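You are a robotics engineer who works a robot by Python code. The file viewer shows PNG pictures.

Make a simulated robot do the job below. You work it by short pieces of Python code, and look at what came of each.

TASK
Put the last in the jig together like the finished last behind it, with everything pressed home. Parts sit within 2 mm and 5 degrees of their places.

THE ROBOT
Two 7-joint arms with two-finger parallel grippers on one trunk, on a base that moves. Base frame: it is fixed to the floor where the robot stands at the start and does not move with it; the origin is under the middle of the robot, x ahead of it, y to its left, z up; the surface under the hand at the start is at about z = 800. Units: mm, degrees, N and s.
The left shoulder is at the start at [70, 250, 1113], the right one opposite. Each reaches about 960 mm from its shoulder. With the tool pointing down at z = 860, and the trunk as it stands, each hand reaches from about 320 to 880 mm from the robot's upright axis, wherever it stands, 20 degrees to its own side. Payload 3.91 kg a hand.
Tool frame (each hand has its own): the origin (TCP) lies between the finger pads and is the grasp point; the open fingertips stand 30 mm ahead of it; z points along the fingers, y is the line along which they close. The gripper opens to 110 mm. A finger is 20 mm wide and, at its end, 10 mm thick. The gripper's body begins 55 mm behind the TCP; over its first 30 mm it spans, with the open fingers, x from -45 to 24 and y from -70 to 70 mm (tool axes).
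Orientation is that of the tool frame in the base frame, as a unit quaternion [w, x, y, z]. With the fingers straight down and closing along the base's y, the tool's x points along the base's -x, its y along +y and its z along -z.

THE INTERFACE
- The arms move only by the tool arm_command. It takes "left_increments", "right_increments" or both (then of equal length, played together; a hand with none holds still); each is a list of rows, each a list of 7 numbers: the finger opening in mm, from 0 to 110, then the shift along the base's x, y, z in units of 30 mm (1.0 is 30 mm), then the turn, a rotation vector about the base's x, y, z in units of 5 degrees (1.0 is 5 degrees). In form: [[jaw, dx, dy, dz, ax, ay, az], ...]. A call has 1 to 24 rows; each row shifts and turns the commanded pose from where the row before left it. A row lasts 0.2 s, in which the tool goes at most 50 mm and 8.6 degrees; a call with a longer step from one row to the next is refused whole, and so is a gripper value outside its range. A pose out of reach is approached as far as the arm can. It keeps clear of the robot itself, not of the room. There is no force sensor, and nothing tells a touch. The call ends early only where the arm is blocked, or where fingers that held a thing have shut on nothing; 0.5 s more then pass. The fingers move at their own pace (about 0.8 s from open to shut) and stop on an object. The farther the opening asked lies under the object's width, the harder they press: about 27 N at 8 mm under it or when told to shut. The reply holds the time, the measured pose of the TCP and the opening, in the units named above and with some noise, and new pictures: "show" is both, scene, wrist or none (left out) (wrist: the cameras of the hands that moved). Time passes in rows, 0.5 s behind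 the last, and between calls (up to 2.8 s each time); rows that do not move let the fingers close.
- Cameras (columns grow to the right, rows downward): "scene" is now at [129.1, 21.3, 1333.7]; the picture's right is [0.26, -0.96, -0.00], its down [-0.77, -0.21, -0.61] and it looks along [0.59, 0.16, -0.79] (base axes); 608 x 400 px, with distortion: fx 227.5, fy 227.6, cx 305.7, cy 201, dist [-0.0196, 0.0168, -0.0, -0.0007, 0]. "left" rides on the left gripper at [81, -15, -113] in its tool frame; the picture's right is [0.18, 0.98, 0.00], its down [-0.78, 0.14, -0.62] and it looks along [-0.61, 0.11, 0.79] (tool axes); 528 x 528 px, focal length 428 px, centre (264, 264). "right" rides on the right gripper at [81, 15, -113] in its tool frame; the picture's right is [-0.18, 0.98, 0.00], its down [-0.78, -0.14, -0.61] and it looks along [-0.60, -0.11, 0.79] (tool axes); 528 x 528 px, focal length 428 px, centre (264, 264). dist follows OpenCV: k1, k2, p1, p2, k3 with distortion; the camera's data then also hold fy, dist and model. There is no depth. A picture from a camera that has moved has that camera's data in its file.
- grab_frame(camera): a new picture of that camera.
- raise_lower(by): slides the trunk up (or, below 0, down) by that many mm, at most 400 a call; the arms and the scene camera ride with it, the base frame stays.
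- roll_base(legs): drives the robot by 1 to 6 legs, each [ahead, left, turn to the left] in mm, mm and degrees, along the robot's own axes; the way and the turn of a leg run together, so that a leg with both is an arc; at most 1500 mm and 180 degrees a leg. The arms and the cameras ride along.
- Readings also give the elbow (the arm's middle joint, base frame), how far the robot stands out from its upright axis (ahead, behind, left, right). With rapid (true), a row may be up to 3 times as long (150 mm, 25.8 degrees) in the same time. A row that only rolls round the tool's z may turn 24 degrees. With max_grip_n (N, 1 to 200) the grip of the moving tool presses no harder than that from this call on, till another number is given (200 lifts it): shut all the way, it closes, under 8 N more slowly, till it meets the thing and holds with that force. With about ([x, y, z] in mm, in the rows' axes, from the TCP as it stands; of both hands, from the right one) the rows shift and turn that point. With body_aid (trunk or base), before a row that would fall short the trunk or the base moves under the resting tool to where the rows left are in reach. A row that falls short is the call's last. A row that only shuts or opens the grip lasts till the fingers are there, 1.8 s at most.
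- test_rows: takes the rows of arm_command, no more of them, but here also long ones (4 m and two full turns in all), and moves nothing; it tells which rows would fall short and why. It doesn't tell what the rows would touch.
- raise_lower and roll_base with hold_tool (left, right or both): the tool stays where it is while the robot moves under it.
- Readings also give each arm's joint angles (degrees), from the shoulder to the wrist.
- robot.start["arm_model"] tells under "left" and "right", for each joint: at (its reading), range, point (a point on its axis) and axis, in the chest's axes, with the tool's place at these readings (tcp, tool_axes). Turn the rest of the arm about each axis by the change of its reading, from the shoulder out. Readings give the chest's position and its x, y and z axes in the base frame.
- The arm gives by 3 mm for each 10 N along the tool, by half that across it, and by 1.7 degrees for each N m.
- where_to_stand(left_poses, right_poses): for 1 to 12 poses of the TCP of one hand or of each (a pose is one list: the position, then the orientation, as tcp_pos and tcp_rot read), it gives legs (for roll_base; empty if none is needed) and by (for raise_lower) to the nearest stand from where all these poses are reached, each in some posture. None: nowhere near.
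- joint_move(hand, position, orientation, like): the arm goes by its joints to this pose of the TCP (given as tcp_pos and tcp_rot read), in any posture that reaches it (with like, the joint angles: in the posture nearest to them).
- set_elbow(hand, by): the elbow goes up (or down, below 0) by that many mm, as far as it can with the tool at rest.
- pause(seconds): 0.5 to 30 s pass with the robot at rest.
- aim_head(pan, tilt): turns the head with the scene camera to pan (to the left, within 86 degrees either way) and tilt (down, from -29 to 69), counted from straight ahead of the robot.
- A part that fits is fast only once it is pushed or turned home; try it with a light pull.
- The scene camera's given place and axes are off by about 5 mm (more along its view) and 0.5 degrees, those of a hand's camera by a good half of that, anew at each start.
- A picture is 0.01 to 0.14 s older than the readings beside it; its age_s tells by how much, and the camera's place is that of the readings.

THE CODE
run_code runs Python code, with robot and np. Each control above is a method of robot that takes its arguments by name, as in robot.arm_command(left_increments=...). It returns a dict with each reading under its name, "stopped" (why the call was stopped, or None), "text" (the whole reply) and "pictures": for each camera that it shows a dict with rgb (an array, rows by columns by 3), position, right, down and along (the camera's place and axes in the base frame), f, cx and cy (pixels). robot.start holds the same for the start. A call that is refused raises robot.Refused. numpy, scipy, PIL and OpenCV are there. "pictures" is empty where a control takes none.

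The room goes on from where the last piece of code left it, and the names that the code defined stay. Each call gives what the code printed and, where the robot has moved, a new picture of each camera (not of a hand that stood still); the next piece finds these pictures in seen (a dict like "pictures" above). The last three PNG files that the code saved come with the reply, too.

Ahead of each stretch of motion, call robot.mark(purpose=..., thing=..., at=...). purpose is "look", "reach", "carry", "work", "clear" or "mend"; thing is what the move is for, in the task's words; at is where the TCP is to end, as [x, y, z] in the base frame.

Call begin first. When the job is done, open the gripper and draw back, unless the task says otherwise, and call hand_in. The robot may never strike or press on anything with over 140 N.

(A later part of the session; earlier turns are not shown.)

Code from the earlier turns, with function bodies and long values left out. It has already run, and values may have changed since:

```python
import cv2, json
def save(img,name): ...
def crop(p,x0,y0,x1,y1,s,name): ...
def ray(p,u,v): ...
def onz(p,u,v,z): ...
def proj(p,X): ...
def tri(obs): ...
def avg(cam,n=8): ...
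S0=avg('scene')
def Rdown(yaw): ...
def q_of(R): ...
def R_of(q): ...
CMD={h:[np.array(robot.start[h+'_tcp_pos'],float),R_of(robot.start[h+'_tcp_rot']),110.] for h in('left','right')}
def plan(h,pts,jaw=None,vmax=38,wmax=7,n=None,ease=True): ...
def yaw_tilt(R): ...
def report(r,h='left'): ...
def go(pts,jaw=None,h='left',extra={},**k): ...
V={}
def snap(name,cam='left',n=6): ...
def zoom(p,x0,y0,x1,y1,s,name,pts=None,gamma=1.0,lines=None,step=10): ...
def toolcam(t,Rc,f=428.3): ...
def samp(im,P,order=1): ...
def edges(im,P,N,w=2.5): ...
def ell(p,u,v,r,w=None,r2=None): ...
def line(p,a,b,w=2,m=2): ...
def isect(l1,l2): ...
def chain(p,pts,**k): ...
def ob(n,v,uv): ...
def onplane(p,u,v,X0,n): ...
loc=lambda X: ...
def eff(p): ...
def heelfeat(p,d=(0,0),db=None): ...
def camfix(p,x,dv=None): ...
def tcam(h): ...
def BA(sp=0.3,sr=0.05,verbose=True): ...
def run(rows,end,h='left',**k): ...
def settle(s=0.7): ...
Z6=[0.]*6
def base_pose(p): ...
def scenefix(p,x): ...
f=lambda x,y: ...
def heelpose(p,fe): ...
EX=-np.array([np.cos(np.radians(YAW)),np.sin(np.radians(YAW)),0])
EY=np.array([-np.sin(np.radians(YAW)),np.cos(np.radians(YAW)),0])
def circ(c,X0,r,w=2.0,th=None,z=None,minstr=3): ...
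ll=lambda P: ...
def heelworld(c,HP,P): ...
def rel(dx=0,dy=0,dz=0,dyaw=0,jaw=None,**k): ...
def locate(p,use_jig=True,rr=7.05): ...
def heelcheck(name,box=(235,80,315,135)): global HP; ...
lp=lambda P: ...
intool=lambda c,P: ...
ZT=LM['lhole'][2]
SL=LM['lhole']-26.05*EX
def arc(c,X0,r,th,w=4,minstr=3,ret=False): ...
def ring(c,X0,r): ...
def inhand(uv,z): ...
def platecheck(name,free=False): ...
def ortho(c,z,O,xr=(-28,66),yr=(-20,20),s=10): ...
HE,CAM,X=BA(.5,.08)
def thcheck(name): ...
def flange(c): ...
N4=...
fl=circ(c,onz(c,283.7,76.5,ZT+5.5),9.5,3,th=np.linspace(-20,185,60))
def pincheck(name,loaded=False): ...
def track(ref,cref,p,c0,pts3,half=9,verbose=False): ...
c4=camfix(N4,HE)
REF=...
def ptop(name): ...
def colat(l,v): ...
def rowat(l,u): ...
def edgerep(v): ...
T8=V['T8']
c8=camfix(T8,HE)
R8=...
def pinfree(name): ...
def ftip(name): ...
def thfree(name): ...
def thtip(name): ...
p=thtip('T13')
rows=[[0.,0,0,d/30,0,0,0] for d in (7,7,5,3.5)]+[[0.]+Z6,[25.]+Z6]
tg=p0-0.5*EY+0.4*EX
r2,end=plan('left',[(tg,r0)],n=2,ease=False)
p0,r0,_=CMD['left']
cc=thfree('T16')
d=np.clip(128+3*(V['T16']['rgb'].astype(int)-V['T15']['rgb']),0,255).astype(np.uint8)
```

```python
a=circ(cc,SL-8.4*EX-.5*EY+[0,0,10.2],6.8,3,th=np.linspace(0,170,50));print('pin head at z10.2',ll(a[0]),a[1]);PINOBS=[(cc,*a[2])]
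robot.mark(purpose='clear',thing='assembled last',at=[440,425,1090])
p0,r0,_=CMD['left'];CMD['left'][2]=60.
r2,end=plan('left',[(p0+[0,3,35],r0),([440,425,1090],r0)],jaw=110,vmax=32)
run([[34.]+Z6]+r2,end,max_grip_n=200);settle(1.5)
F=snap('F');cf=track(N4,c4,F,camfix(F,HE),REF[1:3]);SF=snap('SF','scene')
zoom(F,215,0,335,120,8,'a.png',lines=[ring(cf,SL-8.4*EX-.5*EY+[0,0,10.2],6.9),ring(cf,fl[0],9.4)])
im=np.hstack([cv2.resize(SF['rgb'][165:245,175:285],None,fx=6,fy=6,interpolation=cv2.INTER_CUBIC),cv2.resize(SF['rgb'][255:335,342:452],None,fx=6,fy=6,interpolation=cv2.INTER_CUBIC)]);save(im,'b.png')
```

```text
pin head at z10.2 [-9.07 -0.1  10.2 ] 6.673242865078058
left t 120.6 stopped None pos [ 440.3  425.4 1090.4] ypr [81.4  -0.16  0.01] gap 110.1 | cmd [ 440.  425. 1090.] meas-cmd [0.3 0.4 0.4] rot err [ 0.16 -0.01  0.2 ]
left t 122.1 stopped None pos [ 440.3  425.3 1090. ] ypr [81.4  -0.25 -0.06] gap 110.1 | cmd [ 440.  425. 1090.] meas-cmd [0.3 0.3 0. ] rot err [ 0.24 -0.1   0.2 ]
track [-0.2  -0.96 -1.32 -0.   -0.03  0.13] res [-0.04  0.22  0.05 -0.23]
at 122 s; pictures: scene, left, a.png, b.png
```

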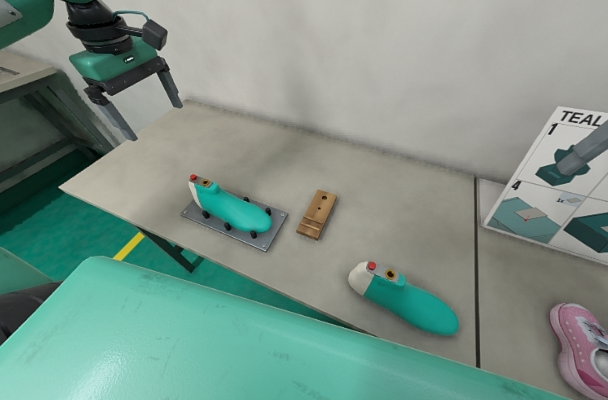

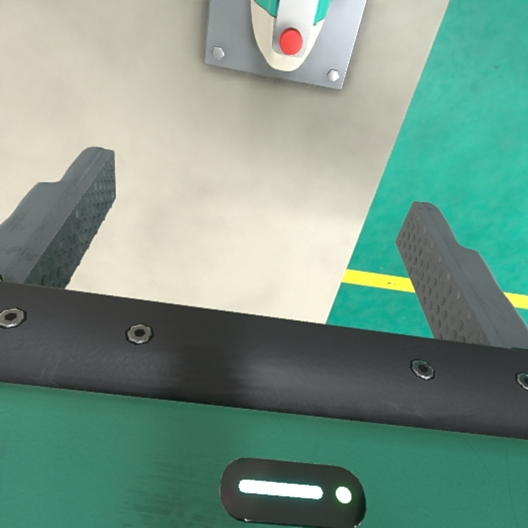

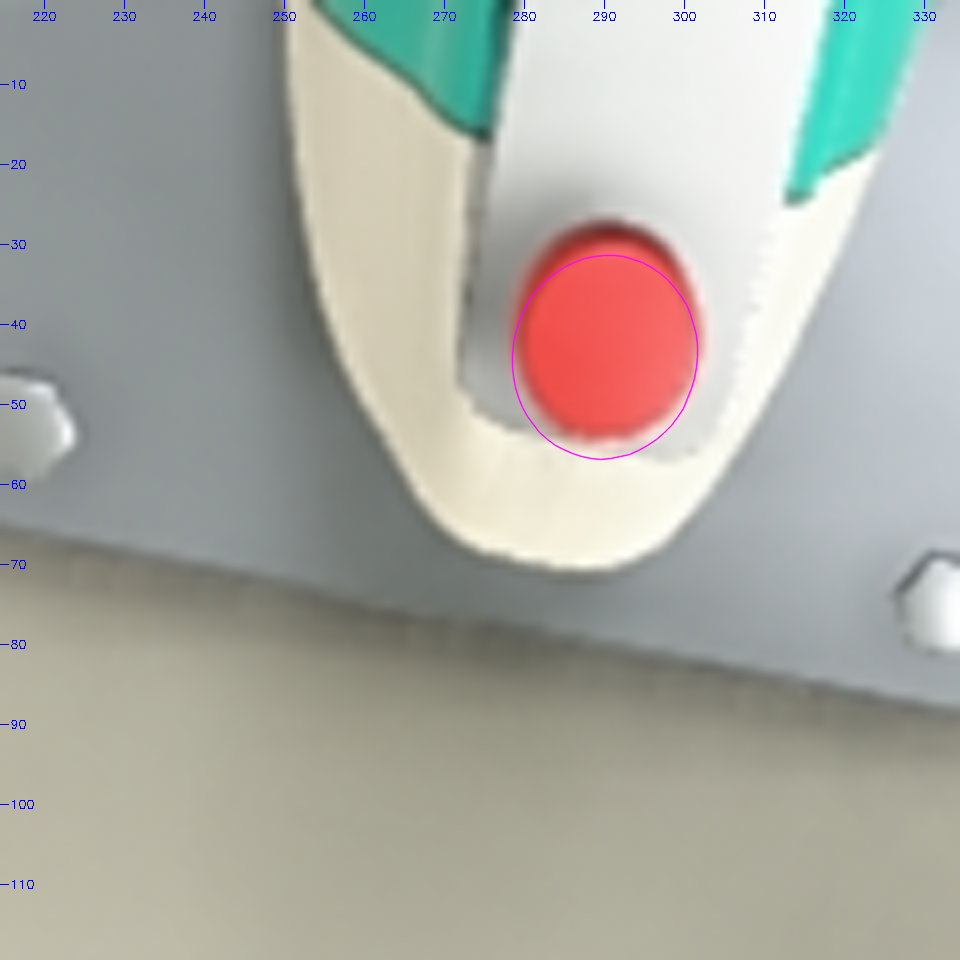

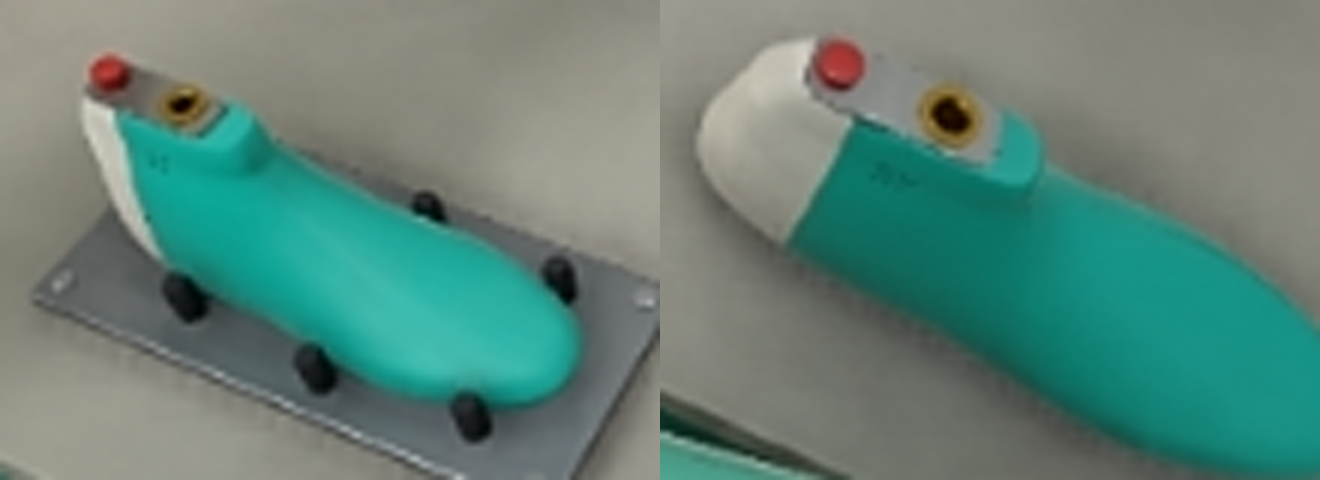

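```python
a=circ(cf,onz(cf,290.3,41.8,ZT+10.2),6.8,2,th=np.linspace(-10,180,50))
sp=(ll(onz(cf,274.5,16.0,ZT))+ll(onz(cf,313.8,23.8,ZT)))/2
sp2=ll(onz(cc,282.6,246.6,ZT))
print('split',sp,sp2)
for z in(9,10,11,12): print(z,(ll(onz(cf,*a[2],ZT+z))-sp)[:2],(ll(onz(*PINOBS[0],ZT+z))-sp2)[0])
d=np.abs(SF['rgb'].astype(int)-S0['rgb']).clip(0,85).astype(np.uint8)*3;save(cv2.resize(d,None,fx=2,fy=2),'a.png')
```

```text
split [ 3.14 -0.16  0.  ] [ 1.86 12.39  0.  ]
9 [-10.39  -0.26] -11.933678100074443
10 [-10.21  -0.34] -11.094950680549118
11 [-10.03  -0.43] -10.256223261023793
12 [-9.85 -0.51] -9.417495841498468
at 122 s; pictures: a.png
```

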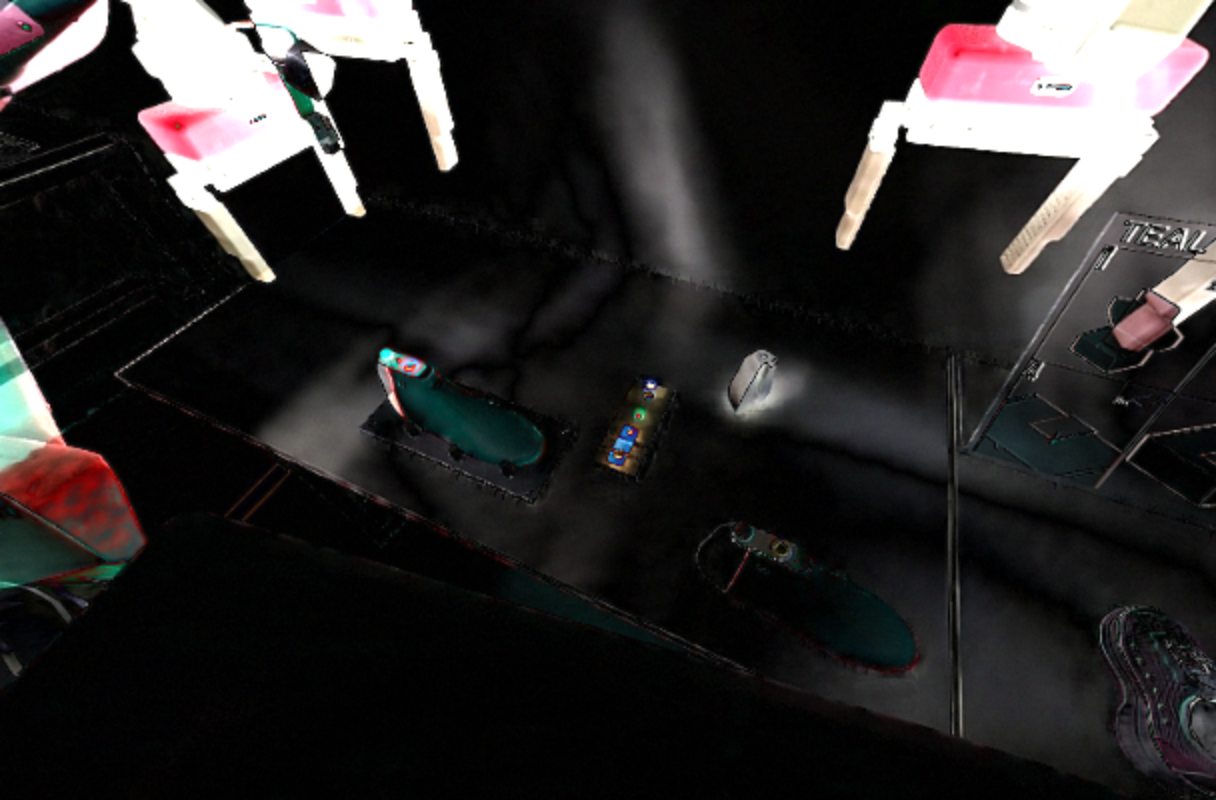

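```python
zp_=ZT+2.3
def outline(xr,yc,R=5.,hw=11.,side=1,a0=0,a1=90,n=20):
    a=np.radians(np.linspace(a0,a1,n));return np.array([SL+(xr+R-R*np.cos(t))*EX+(yc+side*(hw-R+R*np.sin(t)))*EY+[0,0,2.3] for t in a])
cams={'T16':cc,'T14':track(T8,c8,V['T14'],camfix(V['T14'],HE),R8,half=8),'F':cf}
for v in('N16','N19'): cams[v]=track(N4,c4,V[v],camfix(V[v],HE),REF[1:5])
ims=[]
for v,cm_ in cams.items():
    x0={'F':-7}.get(v,-9.2);pa=arc(cm_,SL+x0*EX-.3*EY+[0,0,10.06],6.5,np.linspace(40,120,30),w=3);print(v,ll(pa),'slope',((pa-cm_['position'])@-EX)/(cm_['position'][2]-pa[2]))
    o=np.ascontiguousarray(ortho(cm_,zp_,pa,xr=(-14,14),yr=(-14,14),s=14))
    for x in(-8,-9,-10,10): 
        r_=int((14-x)*14);cv2.line(o,(0,r_),(60,r_),(0,0,255),1);cv2.line(o,(335,r_),(392,r_),(0,0,255),1)
    cv2.putText(o,v,(170,20),0,.6,(255,255,0),1);ims.append(o)
    for side in(-1,1):
        P3_=outline(ll(pa)[0]-9,ll(pa)[1],side=side,a0=5,a1=30,n=8);P=proj(cm_,P3_);Nn=proj(cm_,P3_-EX)-P;Nn/=np.linalg.norm(Nn,axis=1)[:,None]
        o_,s2=edges(cm_['rgb'],P,Nn,3);E=np.array([onz(cm_,*q,zp_) for q in P+o_[:,None]*Nn]);print('   side',side,'rear edge rel. pin',np.round((E-P3_)@EX-9,1))
ims.append(np.zeros_like(ims[0]));save(np.vstack([np.hstack(ims[:3]),np.hstack(ims[3:])]),'a.png')
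```

```text
track [-0.7   0.7   0.43 -0.1   0.03 -0.08] res [-0.22 -0.08  0.19  0.    0.08 -0.06 -0.06  0.08]
track [ 0.31 -0.35  0.27  0.04 -0.03  0.13] res [-0.08  0.07  0.13  0.03 -0.13 -0.17  0.09  0.09]
track [ 0.15 -0.34  0.3   0.   -0.02  0.17] res [-0.1   0.05  0.23 -0.06 -0.14 -0.11  0.04  0.11]
T16 [-9.39 -0.07 10.06] slope 0.8401863636534217
   side -1 rear edge rel. pin [ -7.8  -9.3  -9.4 -10.5 -10.3  -9.6  -9.6 -10.6]
   side 1 rear edge rel. pin [-10.3 -10.1  -9.8  -8.6  -8.5  -8.5  -8.5  -8.6]
T14 [-9.47 -0.19 10.06] slope 0.8481472156158394
   side -1 rear edge rel. pin [-8.1 -8.  -8.  -8.1 -8.2 -8.1 -8.1 -8.1]
   side 1 rear edge rel. pin [-10.4 -10.3 -10.   -9.4  -8.9  -8.2  -8.2  -8.2]
F [-7.63 -0.6  10.06] slope 0.18150387831080947
   side -1 rear edge rel. pin [-8.3 -8.4 -8.4 -8.3 -8.3 -8.3 -8.4 -8.5]
   side 1 rear edge rel. pin [-8.6 -8.7 -8.7 -8.7 -8.7 -8.8 -8.5 -8.5]
N16 [-9.57 -0.41 10.06] slope 0.5677032768270261
   side -1 rear edge rel. pin [-7.9 -7.9 -7.9 -7.8 -7.8 -7.8 -7.8 -7.9]
   side 1 rear edge rel. pin [-8.8 -8.3 -8.  -7.9 -7.8 -7.8 -7.8 -7.9]
N19 [-8.93 -0.27 10.06] slope 0.5703709549832612
   side -1 rear edge rel. pin [-8.3 -8.3 -8.2 -8.2 -8.2 -8.2 -8.2 -8.3]
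   side 1 rear edge rel. pin [-8.3 -8.1 -8.1 -8.2 -8.2 -8.2 -8.2 -8.1]
at 122 s; pictures: a.png
```

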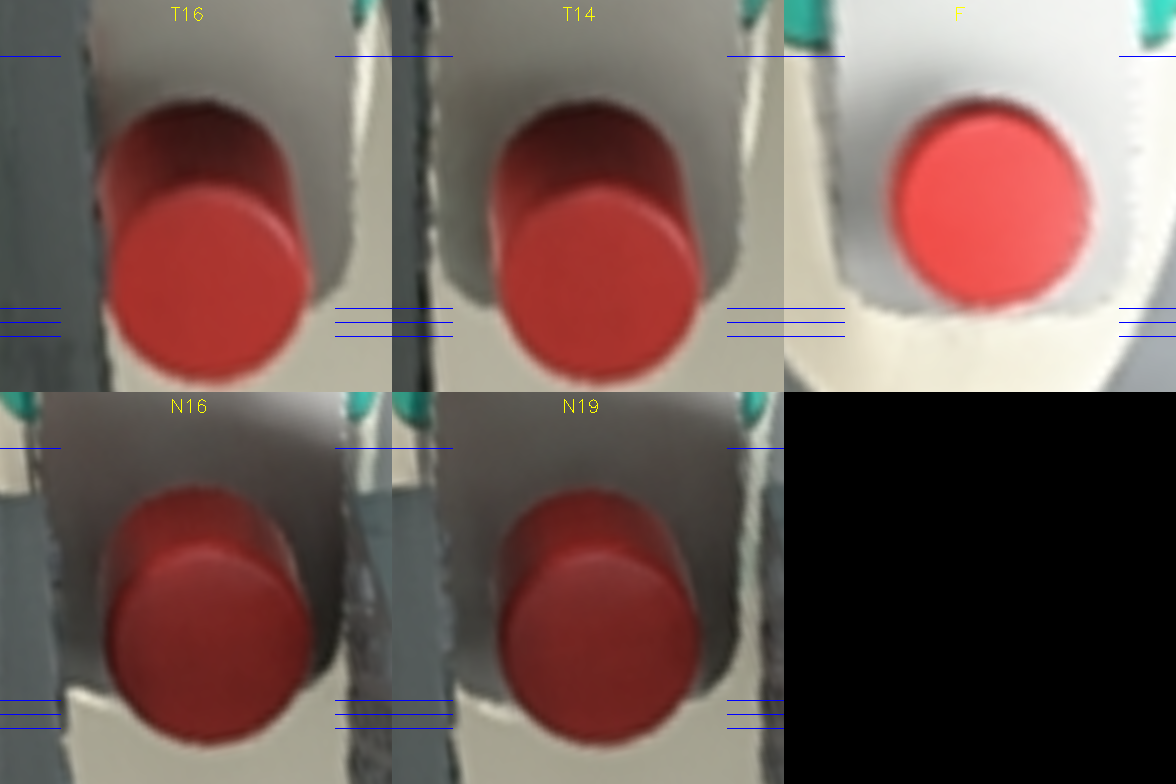

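Request:
hand_in()

```text
Handed in.
```

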